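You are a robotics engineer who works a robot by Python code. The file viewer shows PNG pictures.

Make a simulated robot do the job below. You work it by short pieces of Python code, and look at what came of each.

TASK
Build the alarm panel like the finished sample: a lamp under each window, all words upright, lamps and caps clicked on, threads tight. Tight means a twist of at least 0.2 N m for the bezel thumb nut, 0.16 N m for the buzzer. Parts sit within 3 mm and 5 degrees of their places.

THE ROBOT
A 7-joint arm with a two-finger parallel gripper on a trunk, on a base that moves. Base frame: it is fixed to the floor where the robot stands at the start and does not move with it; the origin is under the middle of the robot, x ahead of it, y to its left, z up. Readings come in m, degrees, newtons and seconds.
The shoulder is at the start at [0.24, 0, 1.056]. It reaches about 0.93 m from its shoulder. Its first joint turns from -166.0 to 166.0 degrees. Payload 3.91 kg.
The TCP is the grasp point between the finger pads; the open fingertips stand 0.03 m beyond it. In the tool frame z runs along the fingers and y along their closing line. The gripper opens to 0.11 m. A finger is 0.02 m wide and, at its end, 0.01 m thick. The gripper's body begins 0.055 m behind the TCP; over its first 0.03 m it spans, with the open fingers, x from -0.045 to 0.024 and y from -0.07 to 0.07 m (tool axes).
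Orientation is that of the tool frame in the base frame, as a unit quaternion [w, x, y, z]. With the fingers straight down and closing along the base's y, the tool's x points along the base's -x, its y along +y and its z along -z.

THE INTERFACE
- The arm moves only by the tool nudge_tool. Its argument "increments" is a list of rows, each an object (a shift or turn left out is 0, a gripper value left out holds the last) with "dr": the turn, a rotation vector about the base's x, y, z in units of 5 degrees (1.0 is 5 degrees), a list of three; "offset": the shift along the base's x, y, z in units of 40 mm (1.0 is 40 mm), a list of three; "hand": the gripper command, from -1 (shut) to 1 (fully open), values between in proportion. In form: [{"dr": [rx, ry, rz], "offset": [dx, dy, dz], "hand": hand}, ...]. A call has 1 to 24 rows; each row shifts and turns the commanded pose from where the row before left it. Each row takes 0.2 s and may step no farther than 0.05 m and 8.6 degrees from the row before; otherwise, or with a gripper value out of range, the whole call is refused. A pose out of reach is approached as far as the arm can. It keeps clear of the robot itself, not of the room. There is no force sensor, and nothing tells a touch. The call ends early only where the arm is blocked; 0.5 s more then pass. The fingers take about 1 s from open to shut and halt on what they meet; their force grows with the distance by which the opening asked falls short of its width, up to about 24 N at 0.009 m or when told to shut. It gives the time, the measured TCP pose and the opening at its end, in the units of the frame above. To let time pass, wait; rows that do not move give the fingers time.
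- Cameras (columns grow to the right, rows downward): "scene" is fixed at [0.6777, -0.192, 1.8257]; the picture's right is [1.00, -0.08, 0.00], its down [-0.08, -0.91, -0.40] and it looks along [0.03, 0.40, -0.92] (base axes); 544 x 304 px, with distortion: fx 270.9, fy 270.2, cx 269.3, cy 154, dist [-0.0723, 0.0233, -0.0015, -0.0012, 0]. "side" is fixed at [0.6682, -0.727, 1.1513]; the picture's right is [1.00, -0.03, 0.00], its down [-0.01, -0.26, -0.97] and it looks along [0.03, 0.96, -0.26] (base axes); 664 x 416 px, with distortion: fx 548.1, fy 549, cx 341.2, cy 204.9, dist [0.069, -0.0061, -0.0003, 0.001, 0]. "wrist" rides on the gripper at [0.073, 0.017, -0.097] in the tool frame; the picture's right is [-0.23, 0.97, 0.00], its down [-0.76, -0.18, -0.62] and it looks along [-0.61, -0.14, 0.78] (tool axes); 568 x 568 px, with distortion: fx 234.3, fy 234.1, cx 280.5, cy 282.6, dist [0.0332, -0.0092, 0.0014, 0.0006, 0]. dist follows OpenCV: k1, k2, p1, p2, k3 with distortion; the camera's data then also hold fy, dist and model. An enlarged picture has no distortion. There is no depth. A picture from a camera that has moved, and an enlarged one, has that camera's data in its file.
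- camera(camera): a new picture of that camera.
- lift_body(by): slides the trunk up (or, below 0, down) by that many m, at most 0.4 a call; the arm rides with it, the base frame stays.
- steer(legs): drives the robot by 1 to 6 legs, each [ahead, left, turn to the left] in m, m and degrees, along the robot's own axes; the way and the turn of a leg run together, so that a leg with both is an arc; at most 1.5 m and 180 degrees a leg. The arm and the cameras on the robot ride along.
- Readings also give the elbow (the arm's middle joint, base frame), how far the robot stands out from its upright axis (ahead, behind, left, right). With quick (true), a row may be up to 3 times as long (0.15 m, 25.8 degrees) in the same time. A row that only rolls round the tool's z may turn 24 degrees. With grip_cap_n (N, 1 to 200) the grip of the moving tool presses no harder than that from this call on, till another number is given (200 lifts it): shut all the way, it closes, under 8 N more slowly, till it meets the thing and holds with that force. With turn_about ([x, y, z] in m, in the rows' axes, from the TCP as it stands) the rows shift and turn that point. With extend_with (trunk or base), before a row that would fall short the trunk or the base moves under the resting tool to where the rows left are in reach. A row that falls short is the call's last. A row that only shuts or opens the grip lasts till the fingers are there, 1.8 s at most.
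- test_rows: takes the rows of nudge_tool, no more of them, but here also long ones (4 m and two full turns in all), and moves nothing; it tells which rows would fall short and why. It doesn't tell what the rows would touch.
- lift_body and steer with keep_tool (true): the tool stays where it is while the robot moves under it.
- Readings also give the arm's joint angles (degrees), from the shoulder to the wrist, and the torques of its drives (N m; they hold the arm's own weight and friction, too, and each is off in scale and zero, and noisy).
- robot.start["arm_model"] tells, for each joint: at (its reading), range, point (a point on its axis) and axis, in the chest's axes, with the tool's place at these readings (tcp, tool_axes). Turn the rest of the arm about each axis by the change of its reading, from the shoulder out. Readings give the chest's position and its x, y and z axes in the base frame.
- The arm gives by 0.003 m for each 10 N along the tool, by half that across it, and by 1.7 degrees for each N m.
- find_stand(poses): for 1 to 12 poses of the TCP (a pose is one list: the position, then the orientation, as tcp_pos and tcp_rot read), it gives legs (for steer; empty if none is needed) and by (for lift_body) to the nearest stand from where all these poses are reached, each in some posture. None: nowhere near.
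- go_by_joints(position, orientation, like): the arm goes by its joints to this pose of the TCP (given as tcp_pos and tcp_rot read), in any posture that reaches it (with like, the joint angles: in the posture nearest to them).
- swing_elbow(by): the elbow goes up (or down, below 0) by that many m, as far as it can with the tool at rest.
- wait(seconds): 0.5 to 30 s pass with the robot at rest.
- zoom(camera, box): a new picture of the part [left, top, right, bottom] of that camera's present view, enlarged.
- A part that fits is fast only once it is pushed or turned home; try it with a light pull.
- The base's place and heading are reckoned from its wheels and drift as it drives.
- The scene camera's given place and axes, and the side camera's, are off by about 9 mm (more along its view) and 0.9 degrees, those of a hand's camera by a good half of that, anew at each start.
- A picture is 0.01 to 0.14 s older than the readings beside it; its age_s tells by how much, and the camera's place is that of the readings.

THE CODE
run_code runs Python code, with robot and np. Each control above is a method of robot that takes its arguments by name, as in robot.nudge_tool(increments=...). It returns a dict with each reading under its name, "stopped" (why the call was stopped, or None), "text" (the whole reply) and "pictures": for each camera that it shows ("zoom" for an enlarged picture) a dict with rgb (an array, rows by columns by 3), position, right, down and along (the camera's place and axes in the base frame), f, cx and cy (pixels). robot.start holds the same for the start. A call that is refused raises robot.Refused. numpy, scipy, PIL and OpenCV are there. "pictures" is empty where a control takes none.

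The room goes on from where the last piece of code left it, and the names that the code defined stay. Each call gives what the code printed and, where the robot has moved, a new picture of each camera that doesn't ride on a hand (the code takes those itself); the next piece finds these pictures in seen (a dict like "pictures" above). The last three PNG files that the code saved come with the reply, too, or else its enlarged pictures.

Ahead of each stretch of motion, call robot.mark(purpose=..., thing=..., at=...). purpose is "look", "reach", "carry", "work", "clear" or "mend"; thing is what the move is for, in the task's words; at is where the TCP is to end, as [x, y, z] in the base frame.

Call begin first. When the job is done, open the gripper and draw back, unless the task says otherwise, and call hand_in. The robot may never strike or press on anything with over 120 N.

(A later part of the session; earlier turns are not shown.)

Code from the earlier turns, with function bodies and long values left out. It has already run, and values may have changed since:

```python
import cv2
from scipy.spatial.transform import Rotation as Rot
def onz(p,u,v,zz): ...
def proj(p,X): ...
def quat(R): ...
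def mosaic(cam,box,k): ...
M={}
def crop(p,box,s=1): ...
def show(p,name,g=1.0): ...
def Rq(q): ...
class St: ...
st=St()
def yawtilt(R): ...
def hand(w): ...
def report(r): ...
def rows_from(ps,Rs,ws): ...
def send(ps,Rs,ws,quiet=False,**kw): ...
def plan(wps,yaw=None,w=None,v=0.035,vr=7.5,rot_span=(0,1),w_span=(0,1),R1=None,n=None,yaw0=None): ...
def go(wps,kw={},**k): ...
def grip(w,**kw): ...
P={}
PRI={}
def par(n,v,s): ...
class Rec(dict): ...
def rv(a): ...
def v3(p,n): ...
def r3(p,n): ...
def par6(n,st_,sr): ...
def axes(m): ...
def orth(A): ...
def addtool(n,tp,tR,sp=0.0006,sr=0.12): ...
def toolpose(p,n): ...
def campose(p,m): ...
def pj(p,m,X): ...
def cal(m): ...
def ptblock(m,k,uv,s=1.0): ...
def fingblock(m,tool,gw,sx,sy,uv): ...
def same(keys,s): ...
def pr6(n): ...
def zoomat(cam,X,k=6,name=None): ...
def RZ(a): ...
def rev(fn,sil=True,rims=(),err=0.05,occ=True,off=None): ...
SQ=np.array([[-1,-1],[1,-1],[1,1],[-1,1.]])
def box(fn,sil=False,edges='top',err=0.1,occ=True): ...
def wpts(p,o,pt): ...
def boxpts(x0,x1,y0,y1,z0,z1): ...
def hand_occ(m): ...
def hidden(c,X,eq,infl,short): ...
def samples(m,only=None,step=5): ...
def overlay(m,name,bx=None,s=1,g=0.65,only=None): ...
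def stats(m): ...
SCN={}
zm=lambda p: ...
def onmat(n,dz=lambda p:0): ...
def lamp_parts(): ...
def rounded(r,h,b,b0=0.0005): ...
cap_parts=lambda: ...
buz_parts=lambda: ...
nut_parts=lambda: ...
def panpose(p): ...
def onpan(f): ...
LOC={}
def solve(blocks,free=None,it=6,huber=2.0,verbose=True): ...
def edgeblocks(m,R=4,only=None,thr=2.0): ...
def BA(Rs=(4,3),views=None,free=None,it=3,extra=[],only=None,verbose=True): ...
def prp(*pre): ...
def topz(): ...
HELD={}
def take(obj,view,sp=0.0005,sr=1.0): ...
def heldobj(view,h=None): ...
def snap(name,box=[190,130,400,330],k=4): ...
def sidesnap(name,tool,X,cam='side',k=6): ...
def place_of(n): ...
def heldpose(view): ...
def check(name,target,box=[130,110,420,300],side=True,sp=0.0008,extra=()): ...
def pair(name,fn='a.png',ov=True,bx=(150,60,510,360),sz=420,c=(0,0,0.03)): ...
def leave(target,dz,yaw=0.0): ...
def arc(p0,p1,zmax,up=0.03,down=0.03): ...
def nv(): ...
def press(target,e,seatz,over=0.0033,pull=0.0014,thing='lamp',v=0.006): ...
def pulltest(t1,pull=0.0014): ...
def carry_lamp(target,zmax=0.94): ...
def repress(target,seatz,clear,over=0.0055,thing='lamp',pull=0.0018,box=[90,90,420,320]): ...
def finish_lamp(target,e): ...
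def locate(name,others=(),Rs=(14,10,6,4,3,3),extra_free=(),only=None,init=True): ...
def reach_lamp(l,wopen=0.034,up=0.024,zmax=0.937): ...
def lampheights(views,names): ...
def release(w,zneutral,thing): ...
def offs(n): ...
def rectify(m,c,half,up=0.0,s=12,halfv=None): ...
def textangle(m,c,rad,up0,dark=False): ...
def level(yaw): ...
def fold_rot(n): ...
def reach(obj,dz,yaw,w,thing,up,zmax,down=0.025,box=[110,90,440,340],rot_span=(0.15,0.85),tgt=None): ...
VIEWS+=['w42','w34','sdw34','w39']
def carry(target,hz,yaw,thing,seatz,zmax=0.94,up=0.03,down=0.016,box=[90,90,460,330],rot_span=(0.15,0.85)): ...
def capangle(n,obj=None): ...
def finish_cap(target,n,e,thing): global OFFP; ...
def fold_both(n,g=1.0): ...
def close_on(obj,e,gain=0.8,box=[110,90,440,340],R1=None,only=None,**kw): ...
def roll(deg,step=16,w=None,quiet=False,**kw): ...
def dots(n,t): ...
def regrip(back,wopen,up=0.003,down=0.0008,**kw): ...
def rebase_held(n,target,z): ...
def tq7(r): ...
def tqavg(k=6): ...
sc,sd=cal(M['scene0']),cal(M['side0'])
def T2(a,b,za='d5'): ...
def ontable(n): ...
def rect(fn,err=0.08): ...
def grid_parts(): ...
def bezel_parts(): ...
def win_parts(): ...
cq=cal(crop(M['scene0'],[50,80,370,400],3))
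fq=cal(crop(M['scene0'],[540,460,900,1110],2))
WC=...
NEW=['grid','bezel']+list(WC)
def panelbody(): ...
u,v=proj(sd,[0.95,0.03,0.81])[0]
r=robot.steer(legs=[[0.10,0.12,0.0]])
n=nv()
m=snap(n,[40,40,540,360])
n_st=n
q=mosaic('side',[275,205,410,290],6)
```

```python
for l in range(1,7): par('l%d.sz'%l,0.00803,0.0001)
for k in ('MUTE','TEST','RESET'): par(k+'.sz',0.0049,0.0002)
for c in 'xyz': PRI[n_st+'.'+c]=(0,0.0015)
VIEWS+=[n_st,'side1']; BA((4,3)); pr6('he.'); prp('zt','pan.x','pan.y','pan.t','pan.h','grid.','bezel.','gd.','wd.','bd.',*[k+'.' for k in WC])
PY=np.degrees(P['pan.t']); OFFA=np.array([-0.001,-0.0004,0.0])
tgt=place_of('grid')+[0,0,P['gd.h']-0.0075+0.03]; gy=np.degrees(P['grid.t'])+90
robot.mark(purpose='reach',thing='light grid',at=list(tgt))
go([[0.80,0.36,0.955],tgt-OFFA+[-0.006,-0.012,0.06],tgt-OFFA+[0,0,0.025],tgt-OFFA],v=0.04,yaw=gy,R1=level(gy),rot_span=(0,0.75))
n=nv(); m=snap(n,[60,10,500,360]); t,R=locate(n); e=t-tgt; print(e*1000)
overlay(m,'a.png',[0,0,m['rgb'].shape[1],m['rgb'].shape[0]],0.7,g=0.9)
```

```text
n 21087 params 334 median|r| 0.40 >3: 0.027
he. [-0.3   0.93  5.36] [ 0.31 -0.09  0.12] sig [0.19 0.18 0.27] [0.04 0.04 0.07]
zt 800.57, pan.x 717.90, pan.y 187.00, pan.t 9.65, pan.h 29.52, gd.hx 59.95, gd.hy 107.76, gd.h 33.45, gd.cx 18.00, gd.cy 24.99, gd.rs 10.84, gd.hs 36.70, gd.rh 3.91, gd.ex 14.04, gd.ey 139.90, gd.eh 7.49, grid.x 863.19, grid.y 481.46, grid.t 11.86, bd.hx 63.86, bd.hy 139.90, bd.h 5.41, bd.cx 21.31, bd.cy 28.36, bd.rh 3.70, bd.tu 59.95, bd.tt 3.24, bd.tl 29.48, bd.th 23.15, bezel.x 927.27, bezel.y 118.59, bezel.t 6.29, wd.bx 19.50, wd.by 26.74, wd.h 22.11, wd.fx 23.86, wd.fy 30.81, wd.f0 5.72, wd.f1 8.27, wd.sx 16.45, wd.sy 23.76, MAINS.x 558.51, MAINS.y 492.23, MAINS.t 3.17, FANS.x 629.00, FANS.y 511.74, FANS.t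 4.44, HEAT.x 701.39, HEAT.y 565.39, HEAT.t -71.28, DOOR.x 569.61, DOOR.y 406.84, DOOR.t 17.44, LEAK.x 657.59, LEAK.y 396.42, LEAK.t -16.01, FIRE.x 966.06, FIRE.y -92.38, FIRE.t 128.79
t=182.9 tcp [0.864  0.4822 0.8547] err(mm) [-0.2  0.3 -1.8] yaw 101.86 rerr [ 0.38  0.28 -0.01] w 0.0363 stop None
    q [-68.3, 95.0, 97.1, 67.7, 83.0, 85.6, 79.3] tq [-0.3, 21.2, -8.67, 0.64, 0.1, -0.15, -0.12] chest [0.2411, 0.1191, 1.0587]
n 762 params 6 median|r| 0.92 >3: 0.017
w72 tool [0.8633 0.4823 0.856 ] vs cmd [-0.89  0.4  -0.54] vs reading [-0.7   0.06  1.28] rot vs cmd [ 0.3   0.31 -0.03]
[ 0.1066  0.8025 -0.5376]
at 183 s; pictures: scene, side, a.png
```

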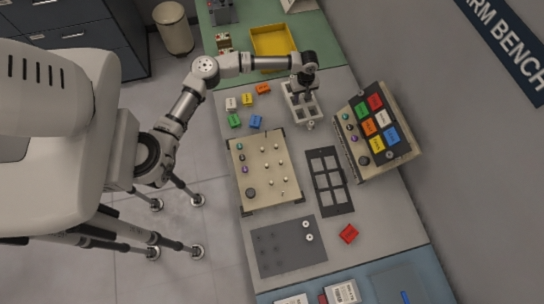

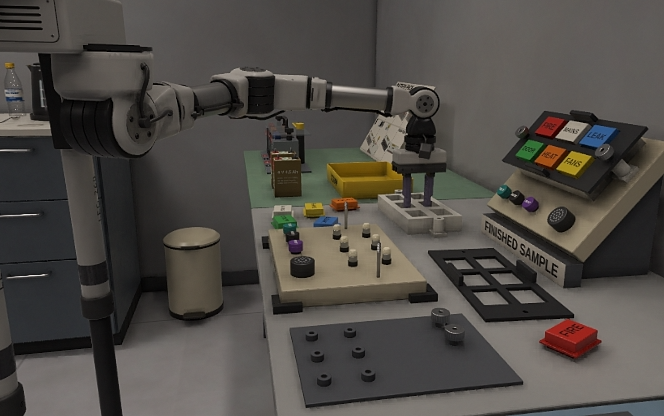

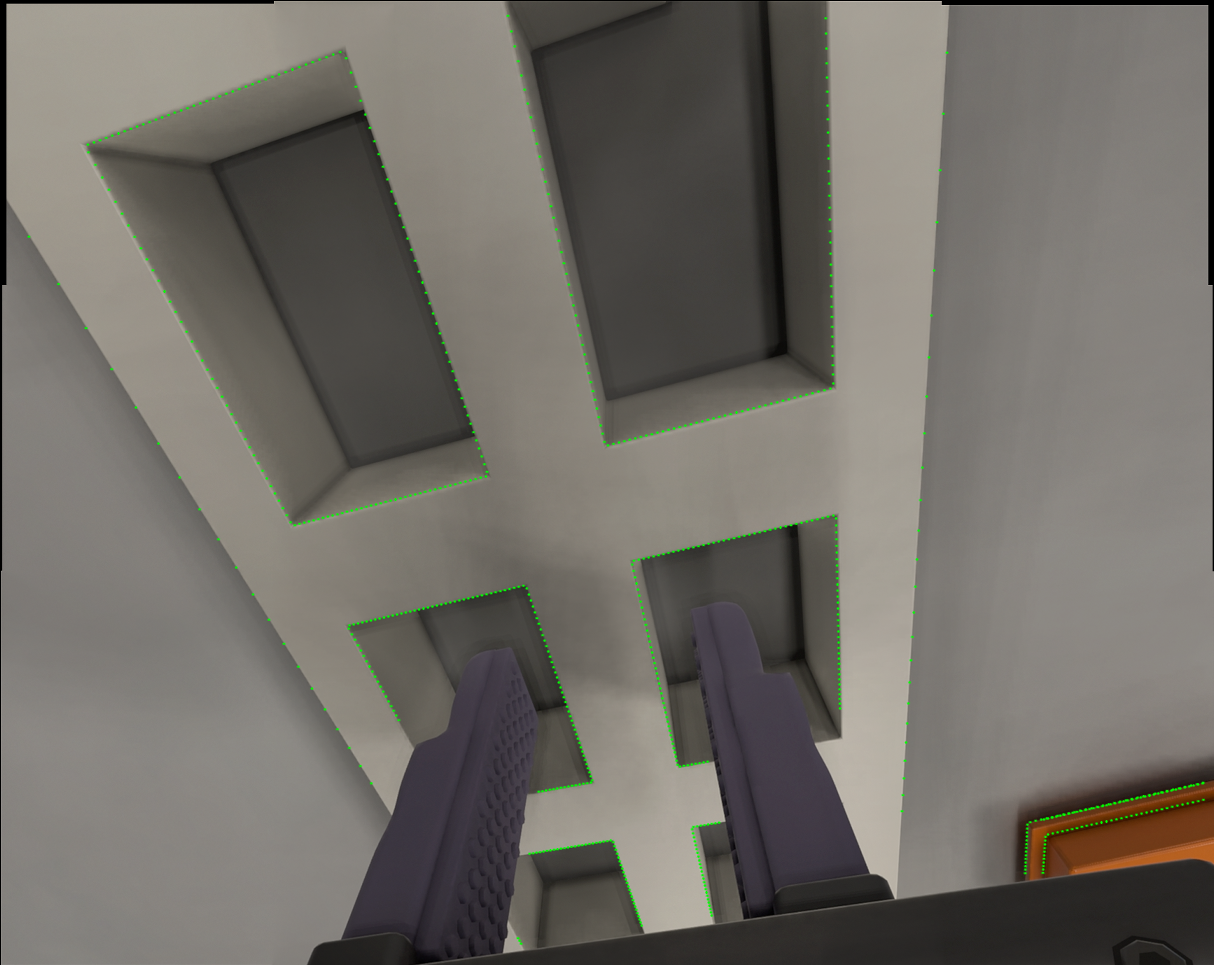

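```python
fold_both(n,0.8)
p=st.p+[0,-0.0006,0.0004]; R1=level(gy)
send([p,p],[R1,R1],[0.0,0.0],quiet=True); r=grip(0.0)
n=nv(); m=snap(n,[60,10,500,360]); locate(n); take('grid',n,sp=0.0008,sr=1.0); print(np.round(Rot.from_matrix(HELD['R']).as_euler('xyz',degrees=True),2))
SCN['_c']=dict(pose=panpose,parts=[]); LOC['_c']=lambda p:(0,0,0)
def tool_for(t_obj,R_obj,h=None):
    """tool pose that puts the held part at the given pose"""
    k=HELD['key']+'.'; th=HELD['t']+v3(P,k); Rh=r3(P,k)@HELD['R']
    Rt=R_obj@Rh.T; return t_obj-Rt@th,Rot.from_matrix(Rt)
t,R=panpose(P); tp,tR=tool_for(t+[0,0,P['stud.h']+0.010],R); print(tp,yawtilt(tR))
robot.mark(purpose='carry',thing='light grid',at=list(tp-[0,0,P['stud.h']+0.010]))
p0=st.p.copy(); y1=yawtilt(tR)[0]
go([p0+[0,0,0.03],p0+[-0.002,-0.006,0.085],[0.83,0.415,0.968],[0.75,0.25,0.968],tp-OFFA+[0.002,0.004,0.007],tp-OFFA],v=0.028,yaw=y1,R1=level(y1),rot_span=(0.2,0.9))
n=nv(); m=snap(n,[60,10,520,360])
q=mosaic('side',[320,170,420,285],6); q.update(tool=n,gw=m['gw'],scn=dict(m['scn'])); M['sd'+n]=q
q2=mosaic('scene',[250,120,310,205],6); q2.update(tool=n,gw=m['gw'],scn=dict(m['scn'])); M['sc'+n]=q2
overlay(m,'a.png',[0,0,m['rgb'].shape[1],m['rgb'].shape[0]],0.7,g=0.9); overlay(q,'b.png',[0,0,q['rgb'].shape[1],q['rgb'].shape[0]],1.3); overlay(q2,'c.png',[0,0,q2['rgb'].shape[1],q2['rgb'].shape[0]],1.5,g=0.9)
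```

```text
t=184.1 tcp [0.8646 0.4813 0.856 ] err(mm) [ 0.4  0.  -0.9] yaw 101.86 rerr [-0.31 -0.19 -0.01] w 0.0195 stop None
    q [-68.6, 94.9, 96.8, 68.1, 82.7, 85.4, 79.3] tq [0.48, 21.23, -8.58, 0.26, -0.06, -0.1, -0.07] chest [0.2411, 0.1191, 1.0587]
n 691 params 6 median|r| 1.04 >3: 0.017
w73 tool [0.863  0.4821 0.8569] vs cmd [-1.18  0.86 -0.04] vs reading [-1.59  0.82  0.88] rot vs cmd [-0.24 -0.32  0.01]
in hand [ 0.39  0.21 56.32]
[-179.7    -0.26  -89.99]
[0.7177 0.1877 0.9517] (np.float64(99.65372002454511), array([-0.2546, -0.3097]))
t=188.4 tcp [0.7178 0.1864 0.9516] err(mm) [-0.9 -1.7 -0.1] yaw 99.41 rerr [-0.13 -0.34 -0.25] w 0.0195 stop None
    q [-76.1, 109.0, 83.1, 125.3, 70.6, 84.3, 31.1] tq [0.27, 13.05, -8.99, -1.9, -0.03, -0.12, -0.09] chest [0.2413, 0.1191, 1.0587]
at 188 s; pictures: scene, side, a.png, b.png, c.png
```

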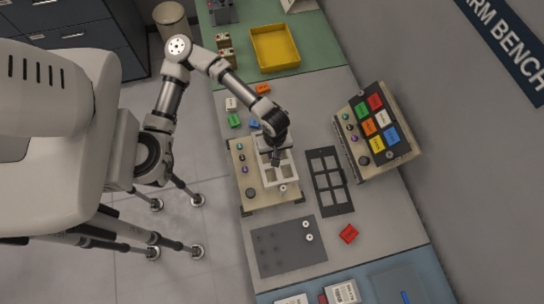

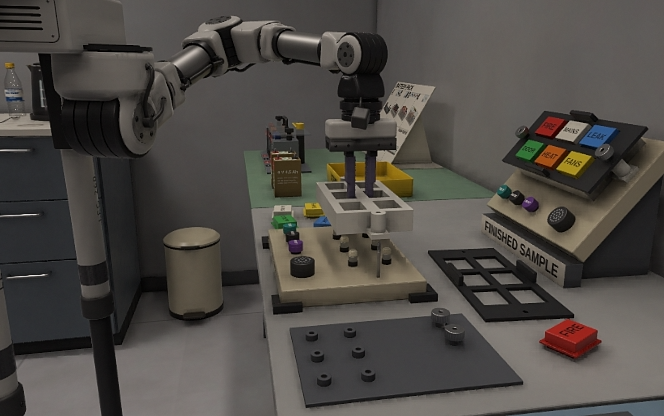

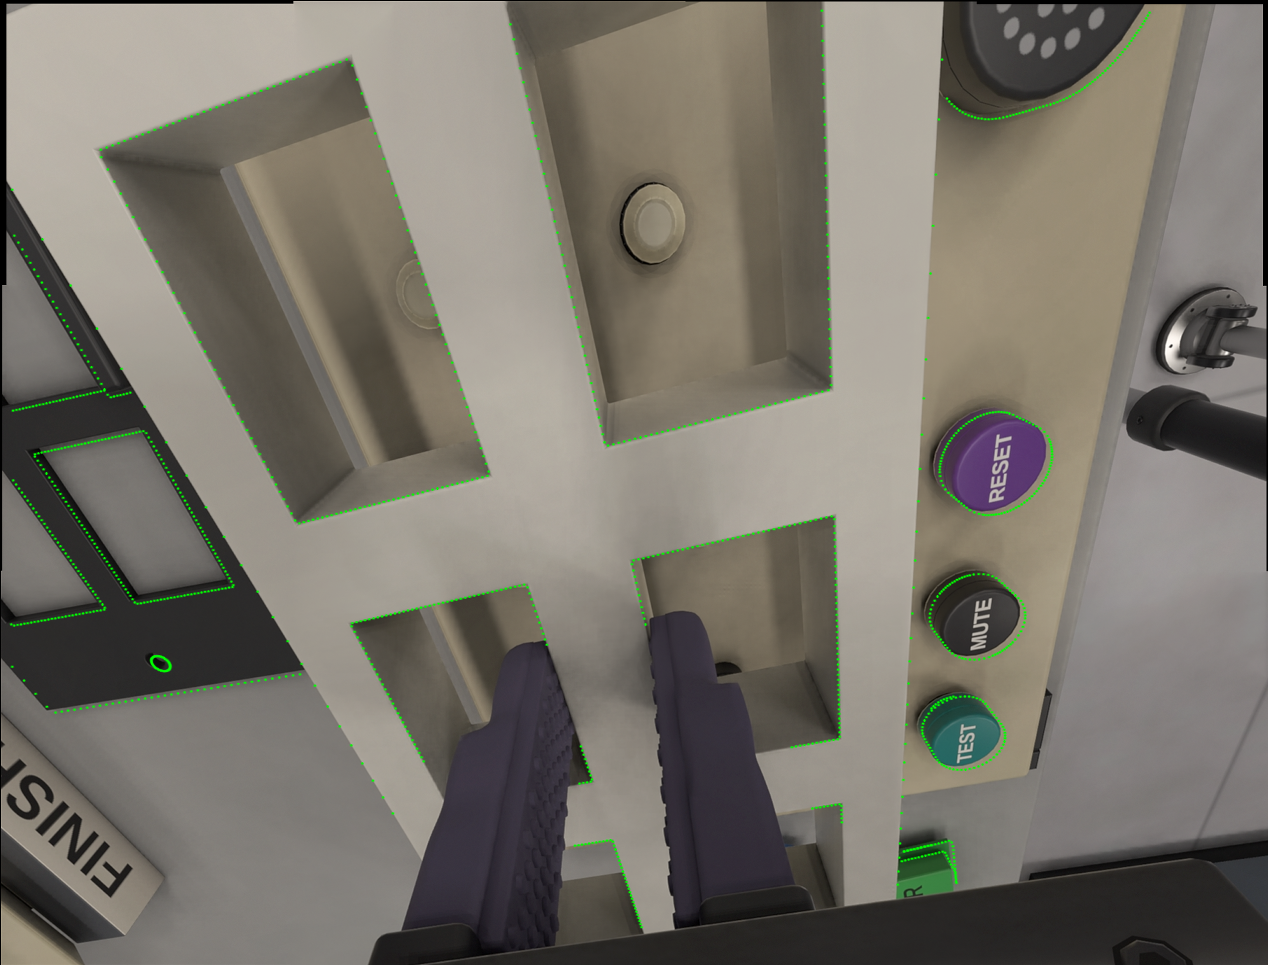

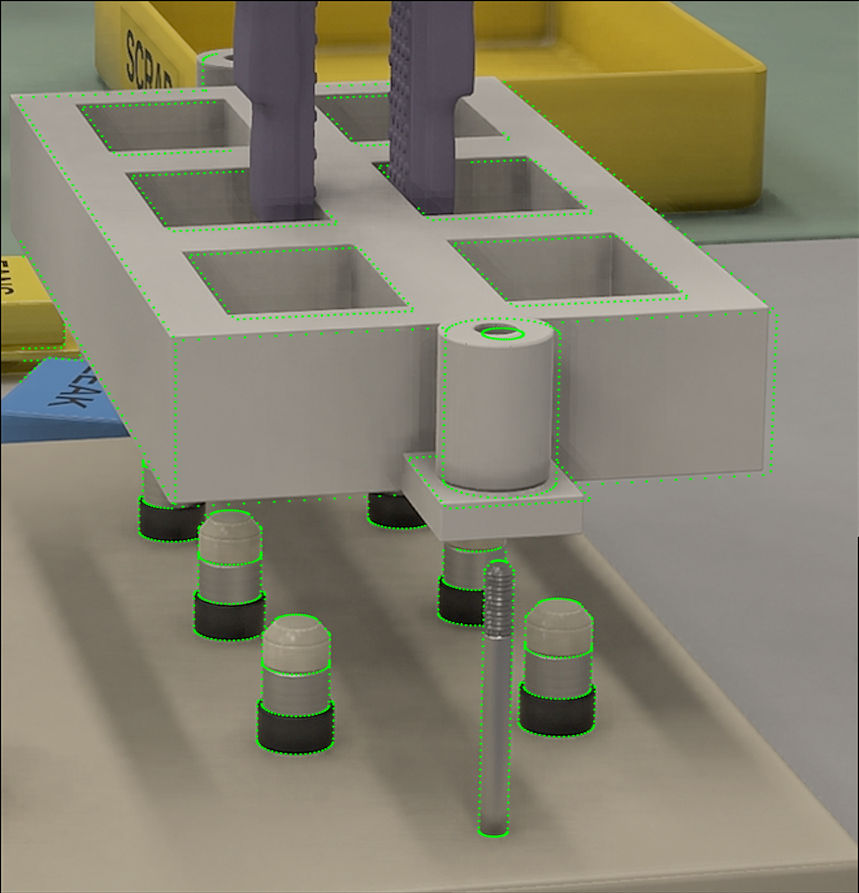

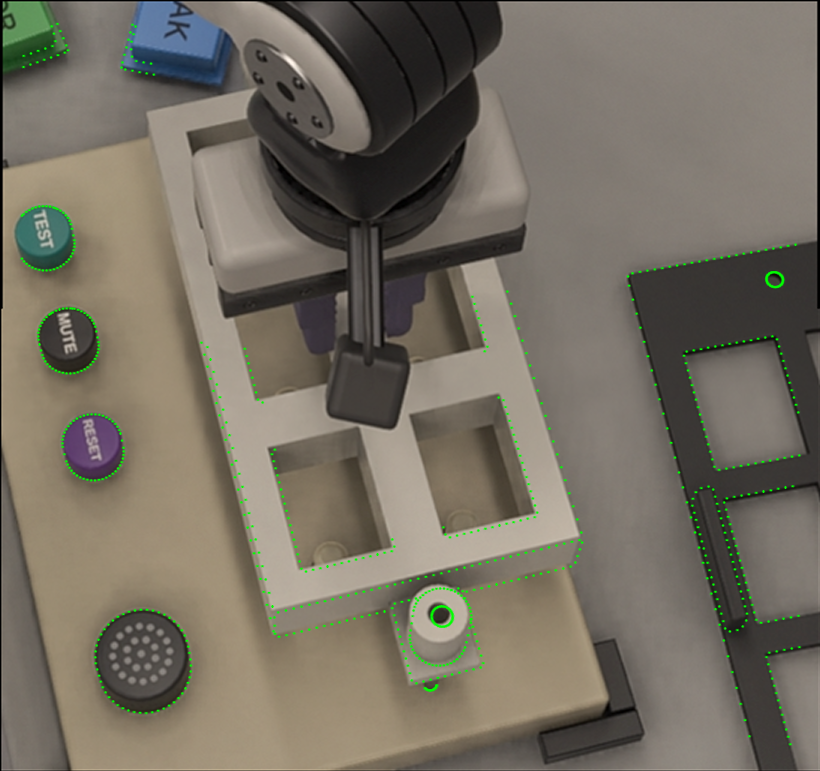

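```python
def fitheld(n,others,Rs=(10,7,5,4,3,3)):
    locate(n,only=lambda k:k!=HELD['name'])
    BA(Rs,views=[n]+others,free=lambda k:k.startswith((n+'.',HELD['key']+'.')))
    t,R=heldpose(n); tp_,Rp=panpose(P)
    print('part in panel axes: t mm',np.round(Rp.T@(t-tp_)*1000,2),'rot deg',np.round(Rot.from_matrix(Rp.T@R).as_rotvec(degrees=True),2))
    for s in (1,-1): print('  hole',s,np.round(Rp.T@(t+R@[0,s*P['pan.st'],0]-tp_)*1000-[0,s*P['pan.st']*1000,P['stud.h']*1000],2))
    pr6(HELD['key']+'.'); print('tool-cmd',np.round(offs(n)*1000,2))
    return t,R
t,R=fitheld(n,['sd'+n,'sc'+n]); stats(M['sd'+n])
overlay(M['sd'+n],'b.png',[250,200,520,660],2)
```

```text
n 721 params 6 median|r| 0.64 >3: 0.044
w74 tool [0.7167 0.1875 0.9522] vs cmd [-2.08 -0.59  0.43] vs reading [-1.14  1.08  0.56] rot vs cmd [-0.1  -0.18 -0.16]
n 3620 params 12 median|r| 0.61 >3: 0.020
part in panel axes: t mm [-1.25  0.13 65.74] rot deg [ 0.1  -0.08 -0.17]
  hole 1 [-0.88  0.13 10.63]
  hole -1 [-1.63  0.13 10.2 ]
in_grid_w73. [ 0.04 -0.03  0.03] [0.17 0.08 0.01] sig [0.02 0.02 0.02] [0.03 0.02 0.01]
tool-cmd [-2.17 -0.6   0.45]
{'A1': (28, 0.1), 'A2': (35, 0.18), 'A3': (41, 0.29), 'B1': (22, 0.1), 'B2': (21, 0.29), 'B3': (41, 0.23), 's2': (124, 0.3), 'l5': (4, 1.11), 'l6': (25, 0.18), 'l3': (44, 0.2), 'l1': (101, 0.2), 'l2': (99, 0.26), 'l4': (99, 0.54), 'FANS': (10, 1.58), 'LEAK': (12, 0.35), 'grid': (756, 0.29)}
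at 188 s; pictures: b.png
```

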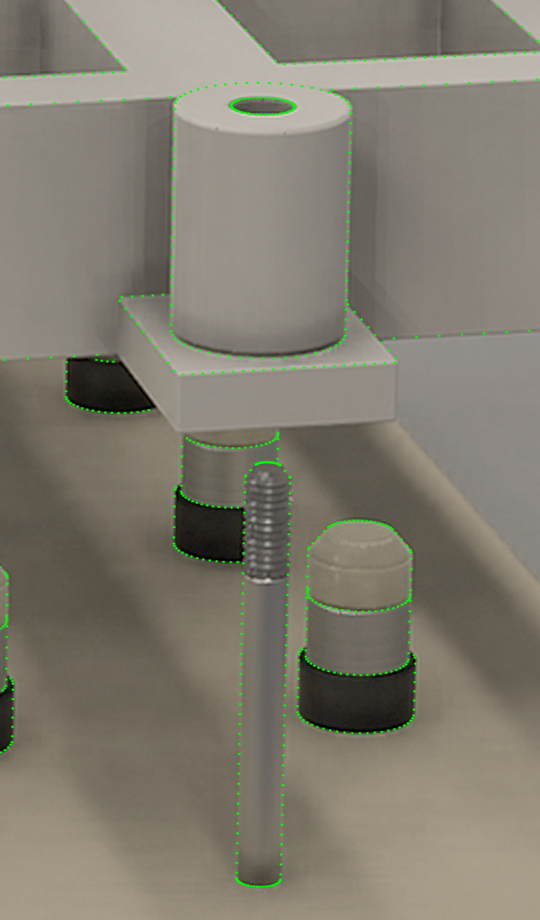

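```python
def correct_to(n,t_obj,R_obj,rotmask=(1,1,1)):
    """commanded pose that brings the held part from its fitted pose in view n to the given pose"""
    t,R=heldpose(n); dR=Rot.from_rotvec(Rot.from_matrix(R_obj@R.T).as_rotvec()*rotmask); tt,_=toolpose(P,n)
    tt2=t_obj+dR.apply(tt-t); return M[n]['cp']+(tt2-tt),dR*M[n]['cR']
tp_,Rp=panpose(P)
p1,R1=correct_to(n,tp_+[0,0,P['stud.h']-0.008],Rp,(0.5,0.5,1))
go([np.r_[p1[:2],st.p[2]-0.005],p1],v=0.006,R1=R1,rot_span=(0,0.45))
def view3(box=[60,10,520,360],sbox=[320,170,420,285],scene=False):
    n=nv(); m=snap(n,box); o=[]
    h=HELD; k='in_'+n; par6(k+'.',0.0008,1.0)
    for c in 'xyzabc': P[k+'.'+c]=P[HELD['key']+'.'+c]; PRI[k+'.'+c]=(P[k+'.'+c],PRI[k+'.'+c][1])
    HELD['key']=k; m['scn'][HELD['name']]=heldobj(n)
    q=mosaic('side',sbox,6); q.update(tool=n,gw=m['gw'],scn=dict(m['scn'])); M['sd'+n]=q; o.append('sd'+n)
    if scene: q2=mosaic('scene',[250,120,310,205],6); q2.update(tool=n,gw=m['gw'],scn=dict(m['scn'])); M['sc'+n]=q2; o.append('sc'+n)
    return n,o
n,o=view3(); t,R=fitheld(n,o); overlay(M['sd'+n],'b.png')
```

```text
t=189.7 tcp [0.7186 0.1877 0.9333] err(mm) [-1.4 -0.5 -0. ] yaw 99.49 rerr [-0.08 -0.37 -0.33] w 0.0195 stop None
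    q [-75.3, 107.9, 85.8, 125.7, 73.1, 82.8, 30.4] tq [0.25, 13.7, -9.32, -1.55, 0.02, -0.15, -0.06] chest [0.2412, 0.1191, 1.0587]
n 734 params 6 median|r| 0.77 >3: 0.038
w75 tool [0.719  0.1874 0.933 ] vs cmd [-1.02 -0.78 -0.34] vs reading [ 0.4  -0.28 -0.32] rot vs cmd [-0.12 -0.19 -0.22]
n 2465 params 12 median|r| 0.71 >3: 0.014
part in panel axes: t mm [ 0.93 -0.17 46.48] rot deg [ 0.39 -0.09  0.05]
  hole 1 [ 0.81 -0.18 -8.  ]
  hole -1 [ 1.05 -0.17 -9.71]
in_w75. [-0.16 -0.03  0.06] [ 0.18 -0.27 -0.13] sig [0.02 0.02 0.02] [0.03 0.02 0.01]
tool-cmd [-1.23 -0.82 -0.38]
at 190 s; pictures: scene, side, b.png
```

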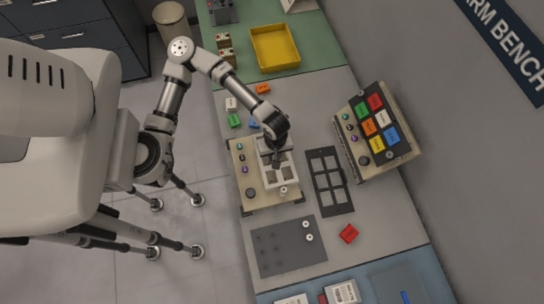

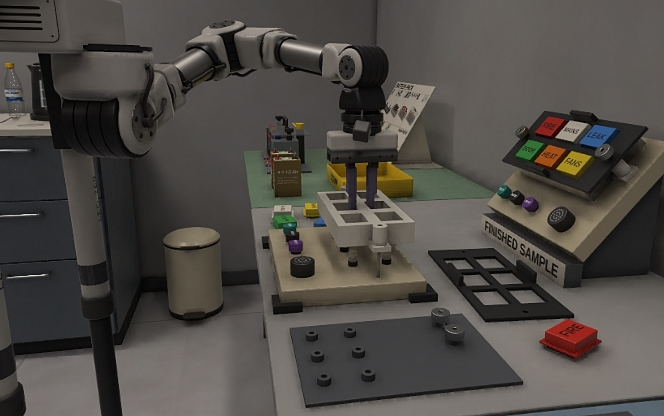

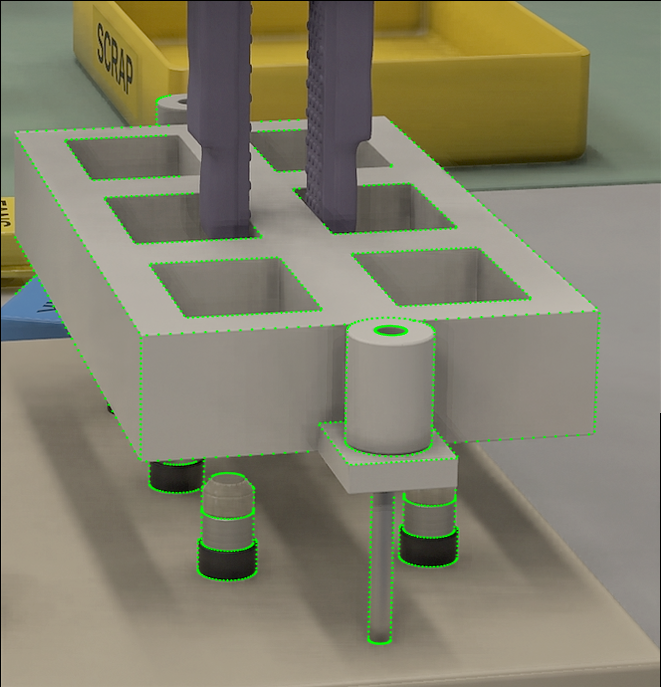

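```python
p1=st.p+Rp@np.array([-0.0007,0.0001,0])+[0,0,-0.0465-0.0003]
go([np.r_[p1[:2],st.p[2]-0.008],p1],v=0.008)
n,o=view3(sbox=[320,195,420,290]); t,R=fitheld(n,o); overlay(M['sd'+n],'b.png'); pair(n,'a.png',sz=600,ov=False)
```

```text
t=191.6 tcp [0.7188 0.1872 0.8864] err(mm) [-0.5 -1.  -0.1] yaw 99.41 rerr [-0.08 -0.37 -0.42] w 0.0195 stop None
    q [-74.2, 105.0, 92.0, 127.0, 79.1, 79.2, 29.0] tq [0.43, 13.88, -8.96, -0.44, 0.01, 0.0, -0.04] chest [0.2412, 0.1191, 1.0587]
n 549 params 6 median|r| 0.57 >3: 0.031
w76 tool [0.7188 0.187  0.8865] vs cmd [-0.54 -1.24  0.01] vs reading [-0.02 -0.25  0.13] rot vs cmd [-0.1  -0.13 -0.31]
n 2061 params 12 median|r| 0.69 >3: 0.024
part in panel axes: t mm [ 0.49 -0.56  0.85] rot deg [ 0.23  0.16 -0.14]
  hole 1 [  0.81  -0.56 -53.97]
  hole -1 [  0.18  -0.56 -54.99]
in_w76. [-0.13  0.05 -0.7 ] [-0.01 -0.16 -0.03] sig [0.02 0.02 0.02] [0.03 0.02 0.01]
tool-cmd [-0.77 -1.16  0.04]
at 192 s; pictures: scene, side, b.png, a.png
```

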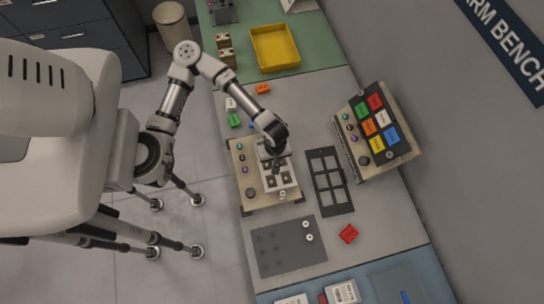

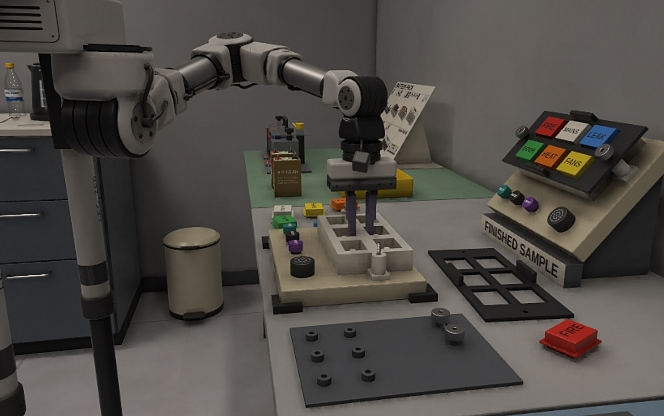

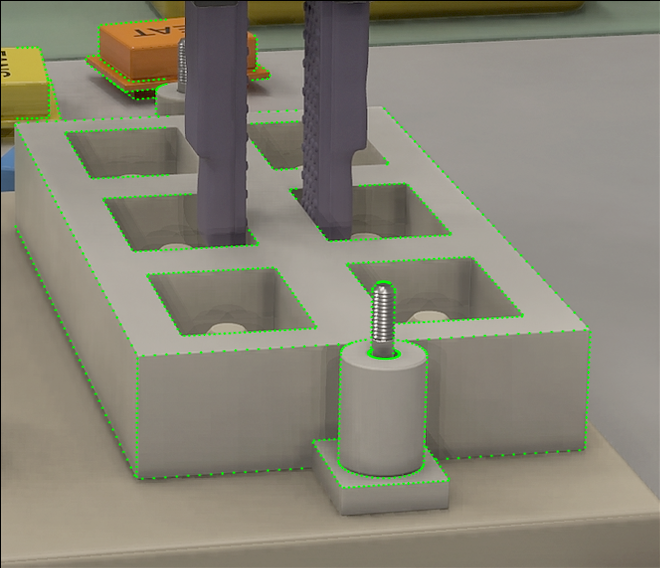

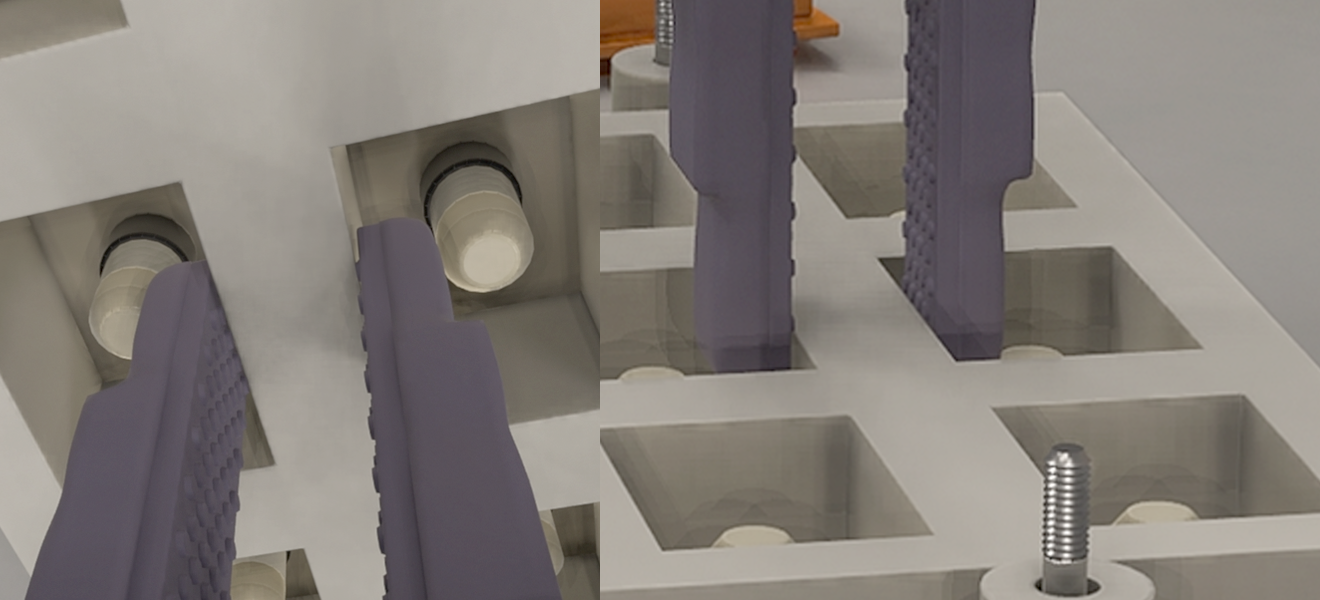

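```python
def leave_free(u,v,zz,th=0.0,sp=0.001):
    n=HELD['name']
    for k,x,s in (('pu',u,sp),('pv',v,sp),('pz',zz,0.0005),('pt',th,np.radians(1))): par(n+'.'+k,x,s)
    def pose(p,n=n):
        t,R=panpose(p); return t+R@np.array([p[n+'.pu'],p[n+'.pv'],p[n+'.pz']]),R@RZ(p[n+'.pt'])
    SCN[n]=dict(pose=pose,parts=HELD['parts']); HELD.clear()
robot.mark(purpose='clear',thing='light grid',at=list(st.p+[0,0,0.04]))
send([st.p]*2,[st.R]*2,[0.025]*2,quiet=True); leave_free(0.0005,-0.0005,0.0004,np.radians(-0.14))
fold_both(n,0.8)
n,e=reach('HEAT',0.042,np.degrees(P['HEAT.t'])+180,0.068,'HEAT window',0.04,0.95,down=0.03,box=[90,60,480,350]); overlay(M[n],'a.png',[0,0,M[n]['rgb'].shape[1],M[n]['rgb'].shape[0]],0.7)
q=mosaic('side',[320,205,420,290],6); q.update(tool=n,gw=0.068,scn=dict(SCN)); M['side2']=q
q2=mosaic('scene',[245,120,310,205],6); q2.update(tool=n,gw=0.068,scn=dict(SCN)); M['scene2']=q2
BA((5,4,3),views=['side2','scene2'],free=lambda k:k.startswith('grid.p'),only=lambda k:k=='grid'); prp('grid.p'); overlay(q2,'b.png',[0,0,q2['rgb'].shape[1],q2['rgb'].shape[0]],1.5,g=0.9)
```

```text
t=196.2 tcp [0.7025 0.5653 0.8426] err(mm) [ 0.1 -0.5  0. ] yaw 108.96 rerr [-0.   -0.    0.25] w 0.0679 stop None
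    q [-93.8, 94.6, 96.6, 86.1, 84.9, 83.7, 79.2] tq [0.12, 18.56, -9.08, 0.4, 0.11, -0.2, -0.11] chest [0.2412, 0.1191, 1.0587]
n 461 params 6 median|r| 0.45 >3: 0.000
w77 tool [0.7022 0.565  0.842 ] vs cmd [-0.18 -0.83 -0.54] vs reading [-0.28 -0.33 -0.57] rot vs cmd [0.04 0.01 0.27]
  off target mm [ 0.82 -0.43 -0.54]
n 1657 params 4 median|r| 0.51 >3: 0.011
grid.pu 0.64, grid.pv -0.58, grid.pz 0.27, grid.pt -1.12
at 196 s; pictures: scene, side, a.png, b.png
```

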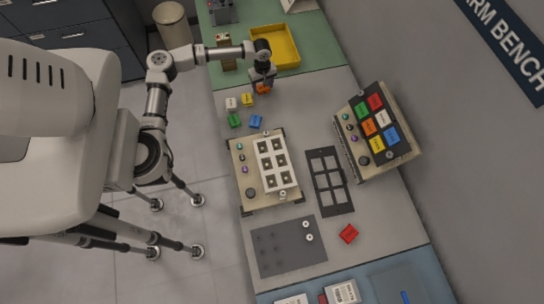

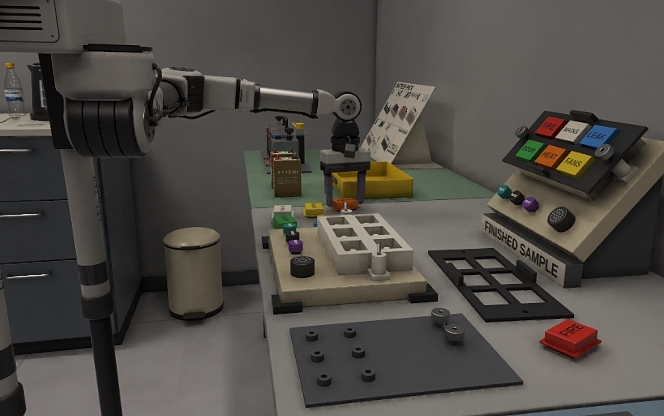

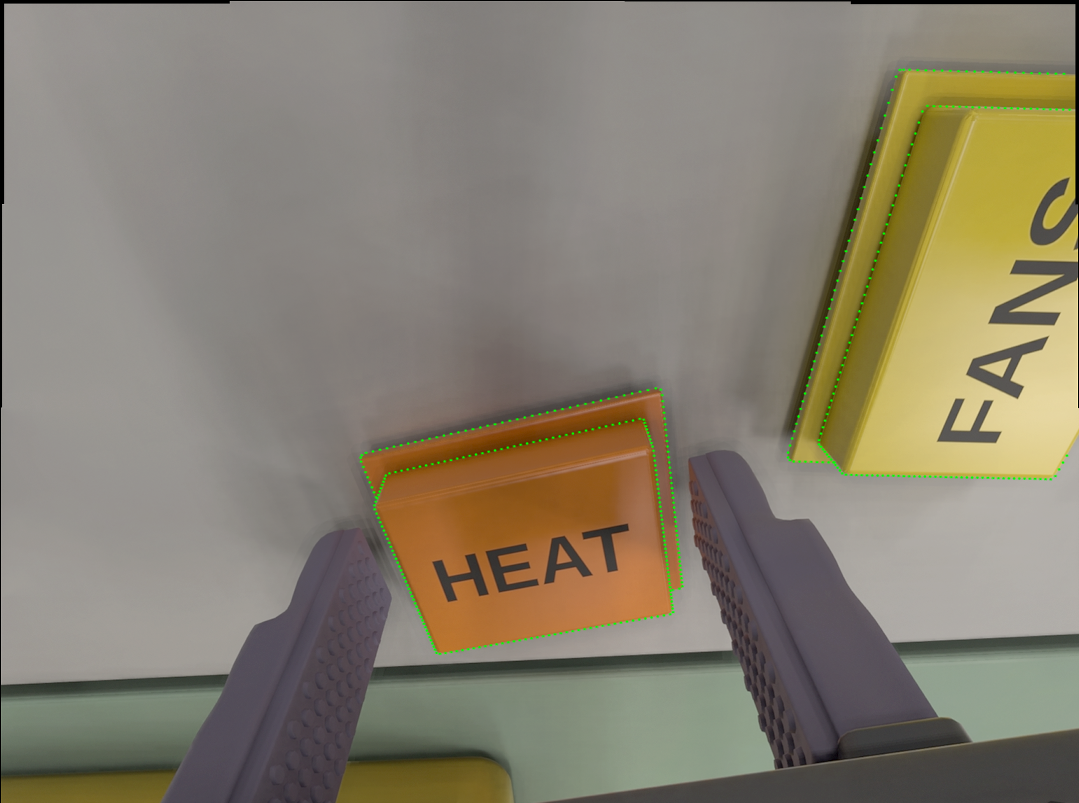

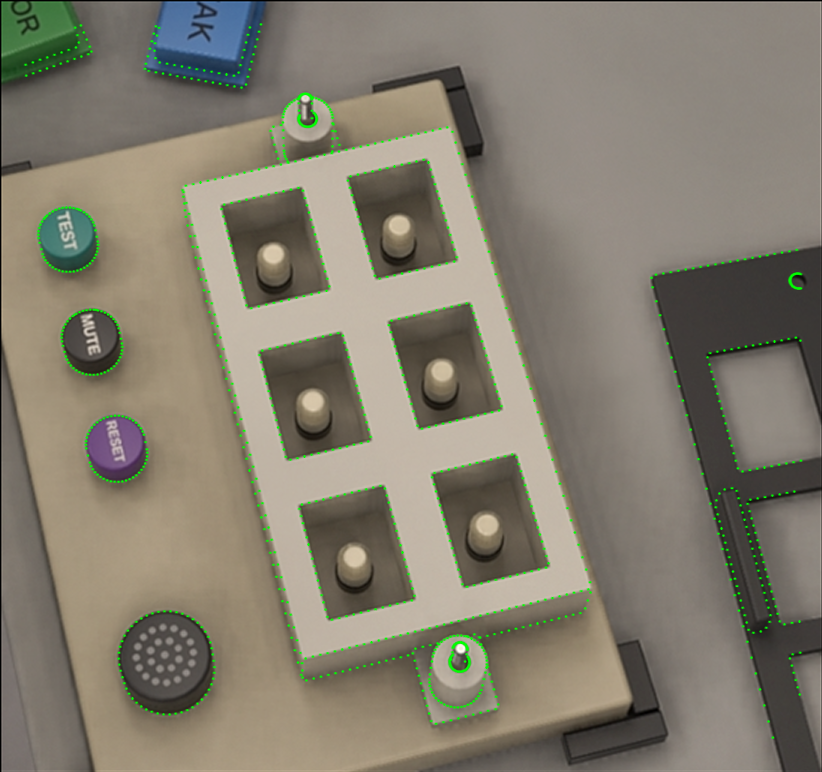

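```python
def cellpose(c,zz):
    t,R=panpose(P); l=np.array(LOC[c](P),float); g=np.array([P['grid.pu']-P['grid.pt']*l[1],P['grid.pv'],0])
    return t+R@(l+0.7*g+[0,0,zz]),R
ZG=P['grid.pz']+P['gd.h']; ZSEAT=ZG-P['wd.f0']
def close_win(obj,e):
    d=-0.7*np.array([e[0],e[1],0]) if np.hypot(e[0],e[1])>0.0012 else np.zeros(3)
    send([st.p+d]*2,[st.R]*2,[0.0,0.0],quiet=True); r=grip(0.0,quiet=True); print('grip',r['grip_width'])
    t,R=toolpose(P,e_view[0]); t=t+d; to,Ro=SCN[obj]['pose'](P); o=SCN.pop(obj)
    k='in_'+obj; par6(k+'.',0.0008,0.7); Rh=R.T@Ro; Rh=np.round(Rh); th=R.T@(to-t); th[1]=0.0001; PRI[k+'.z']=(0,0.0005)
    HELD.clear(); HELD.update(name=obj,key=k,t=th,R=Rh,parts=o['parts']); print('in hand',th*1000)
def fitwin(n,c,zz):
    s,Rp=cellpose(c,zz); q=sidesnap('sd'+n,n,s+[0,0,0.008])
    locate(n,only=lambda k:k!=HELD['name'])
    BA((10,7,5,4,3,3),views=[n,'sd'+n],free=lambda k:k.startswith((n+'.',HELD['key']+'.')))
    t,R=heldpose(n); print('  window-target in panel axes mm',np.round(Rp.T@(t-s)*1000,2),'rot',np.round(Rot.from_matrix(Rp.T@R).as_rotvec(degrees=True),2),'in hand',np.round((HELD['t']+v3(P,HELD['key']+'.'))*1000,2))
    return t,R
def carry_win(c,yaw,zmax=0.955,up=0.05,down=0.02):
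    s,Rp=cellpose(c,ZG+0.0045); R1=level(yaw); hov=s-R1.apply(HELD['t'])
    robot.mark(purpose='carry',thing=HELD['name']+' window',at=list(hov-[0,0,0.0045+P['wd.f0']]))
    go(arc(st.p,hov-OFFA,zmax,up=up,down=down),v=0.042,R1=R1,yaw=yaw,rot_span=(0.15,0.85))
    n=nv(); snap(n,[90,40,480,350]); fitwin(n,c,ZSEAT); return n
e_view=[n]
close_win('HEAT',e)
n=carry_win('A2',PY+180); pair(n,sz=700,bx=(60,20,600,400)); overlay(M[n],'b.png',[0,0,M[n]['rgb'].shape[1],M[n]['rgb'].shape[0]],0.7,g=0.8)
```

```text
grip 0.053
in hand [-0.6378  0.1    41.4603]
t=202.3 tcp [0.6915 0.1813 0.9108] err(mm) [-0.9 -1.3  1. ] yaw -170.36 rerr [-0.25  0.21 -0.  ] w 0.053 stop None
    q [-77.4, 106.9, 87.6, 131.2, 75.3, 80.5, -62.8] tq [-0.38, 12.66, -8.09, -0.61, 0.12, -0.17, -0.05] chest [0.2412, 0.1191, 1.0583]
n 1112 params 6 median|r| 0.82 >3: 0.032
w78 tool [0.6915 0.1807 0.9095] vs cmd [-0.95 -1.85 -0.28] vs reading [-0.01 -0.56 -1.3 ] rot vs cmd [-0.32  0.07  0.19]
n 2357 params 12 median|r| 0.71 >3: 0.022
  window-target in panel axes mm [ 0.   -1.62 10.37] rot [-0.19  0.27 -0.03] in hand [-0.35  0.08 41.07]
at 202 s; pictures: scene, side, a.png, b.png
```

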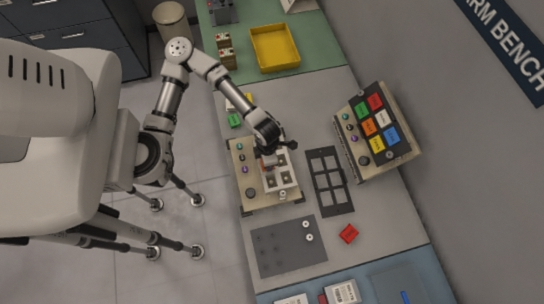

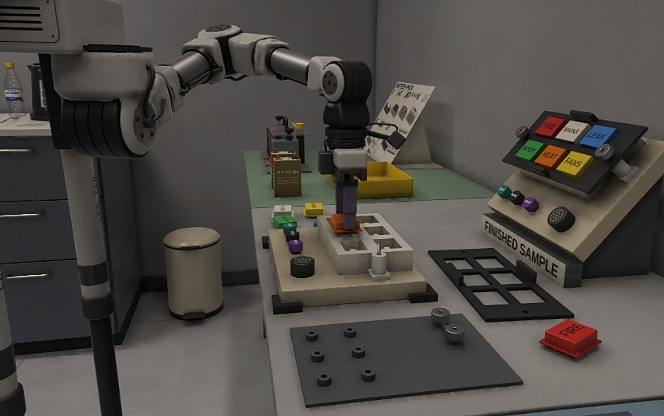

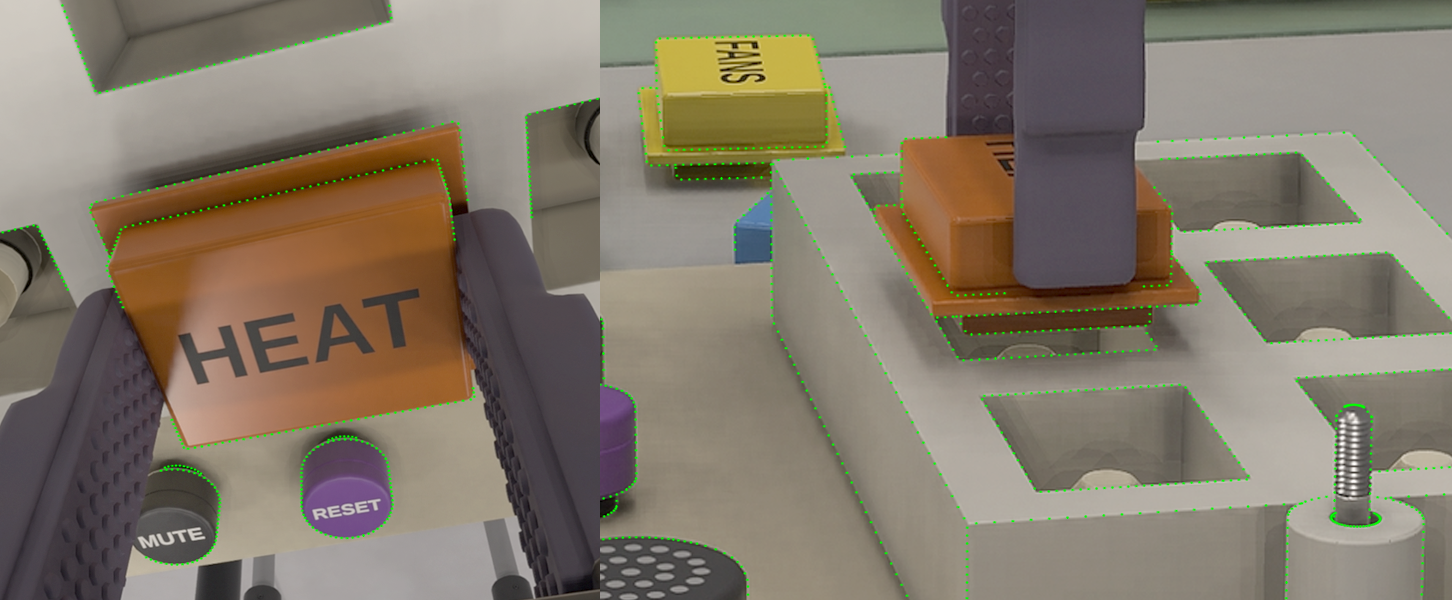

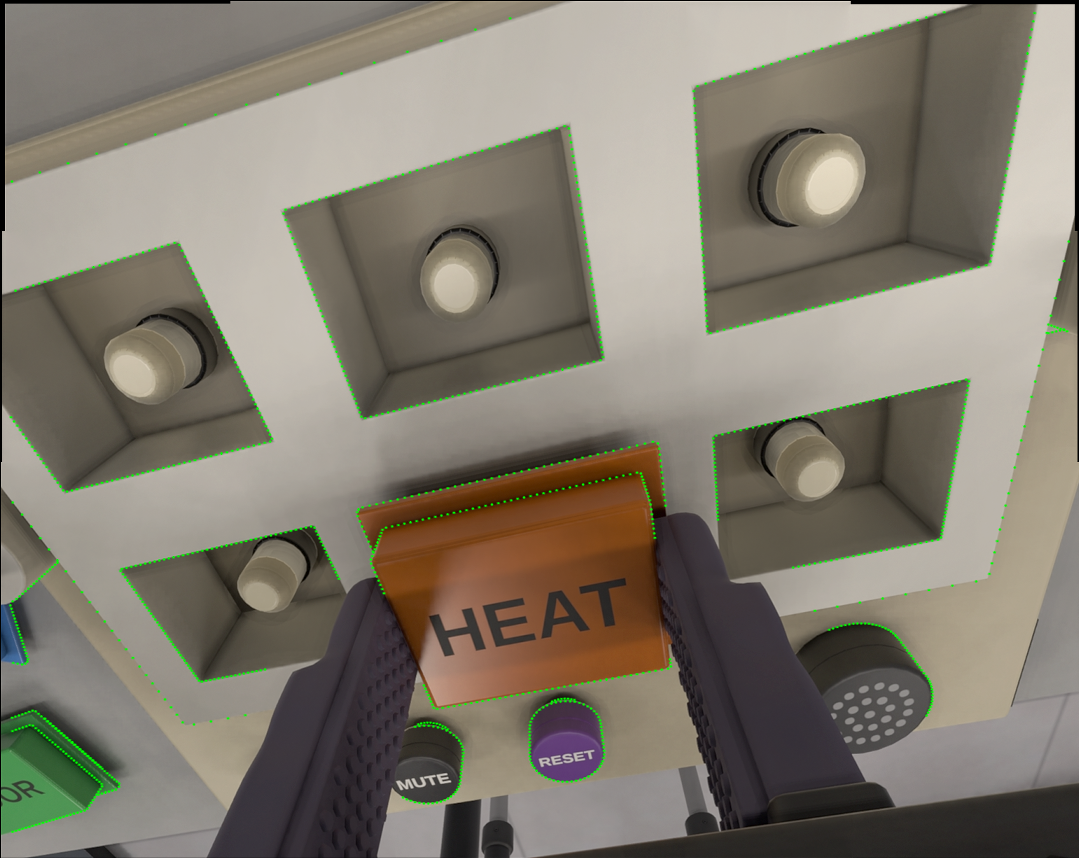

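```python
from matplotlib.path import Path
```

```text
Traceback (most recent call last):
  File "code69", line 2, in <module>
    from matplotlib.path import Path
ModuleNotFoundError: No module named 'matplotlib'
at 202 s; pictures: none, as the robot has not moved
```

```python
def through_cells(name,new):
    m=dict(M[name]); m['scn']={k:v for k,v in m['scn'].items() if k!='grid'}; m.pop('S',None)
    polys=[pj(P,m,wpts(P,SCN['grid'],pt)).astype(np.float32) for pt in SCN['grid']['parts'][1:7]]
    m['mask']=lambda V:np.array([any(cv2.pointPolygonTest(p,(float(u),float(v)),True)>2.5 for p in polys) for u,v in V]); M[new]=m
through_cells('side2','x1'); through_cells('scene2','x2'); through_cells(n,'x3')
L6=['l1','l2','l3','l4','l5','l6']
for vs in (['x1'],['x2'],['x3']): lampheights(vs,L6)
for l in L6: par(l+'.sz',0.00803,0.0001)
overlay(M['x1'],'a.png',[60,100,560,330],2.6,g=1.3,only=lambda k:k in L6)
```

```text
{'l1': 8.04, 'l2': 8.01, 'l3': 8.06, 'l4': 8.04, 'l5': 8.05, 'l6': 8.02}
{'l1': 7.61, 'l2': 7.62, 'l3': 7.5, 'l4': 7.56, 'l5': 7.45, 'l6': 7.47}
{'l1': 7.83, 'l2': 7.88, 'l3': 7.76, 'l4': 8.5, 'l5': 7.85, 'l6': 7.94}
at 202 s; pictures: a.png
```

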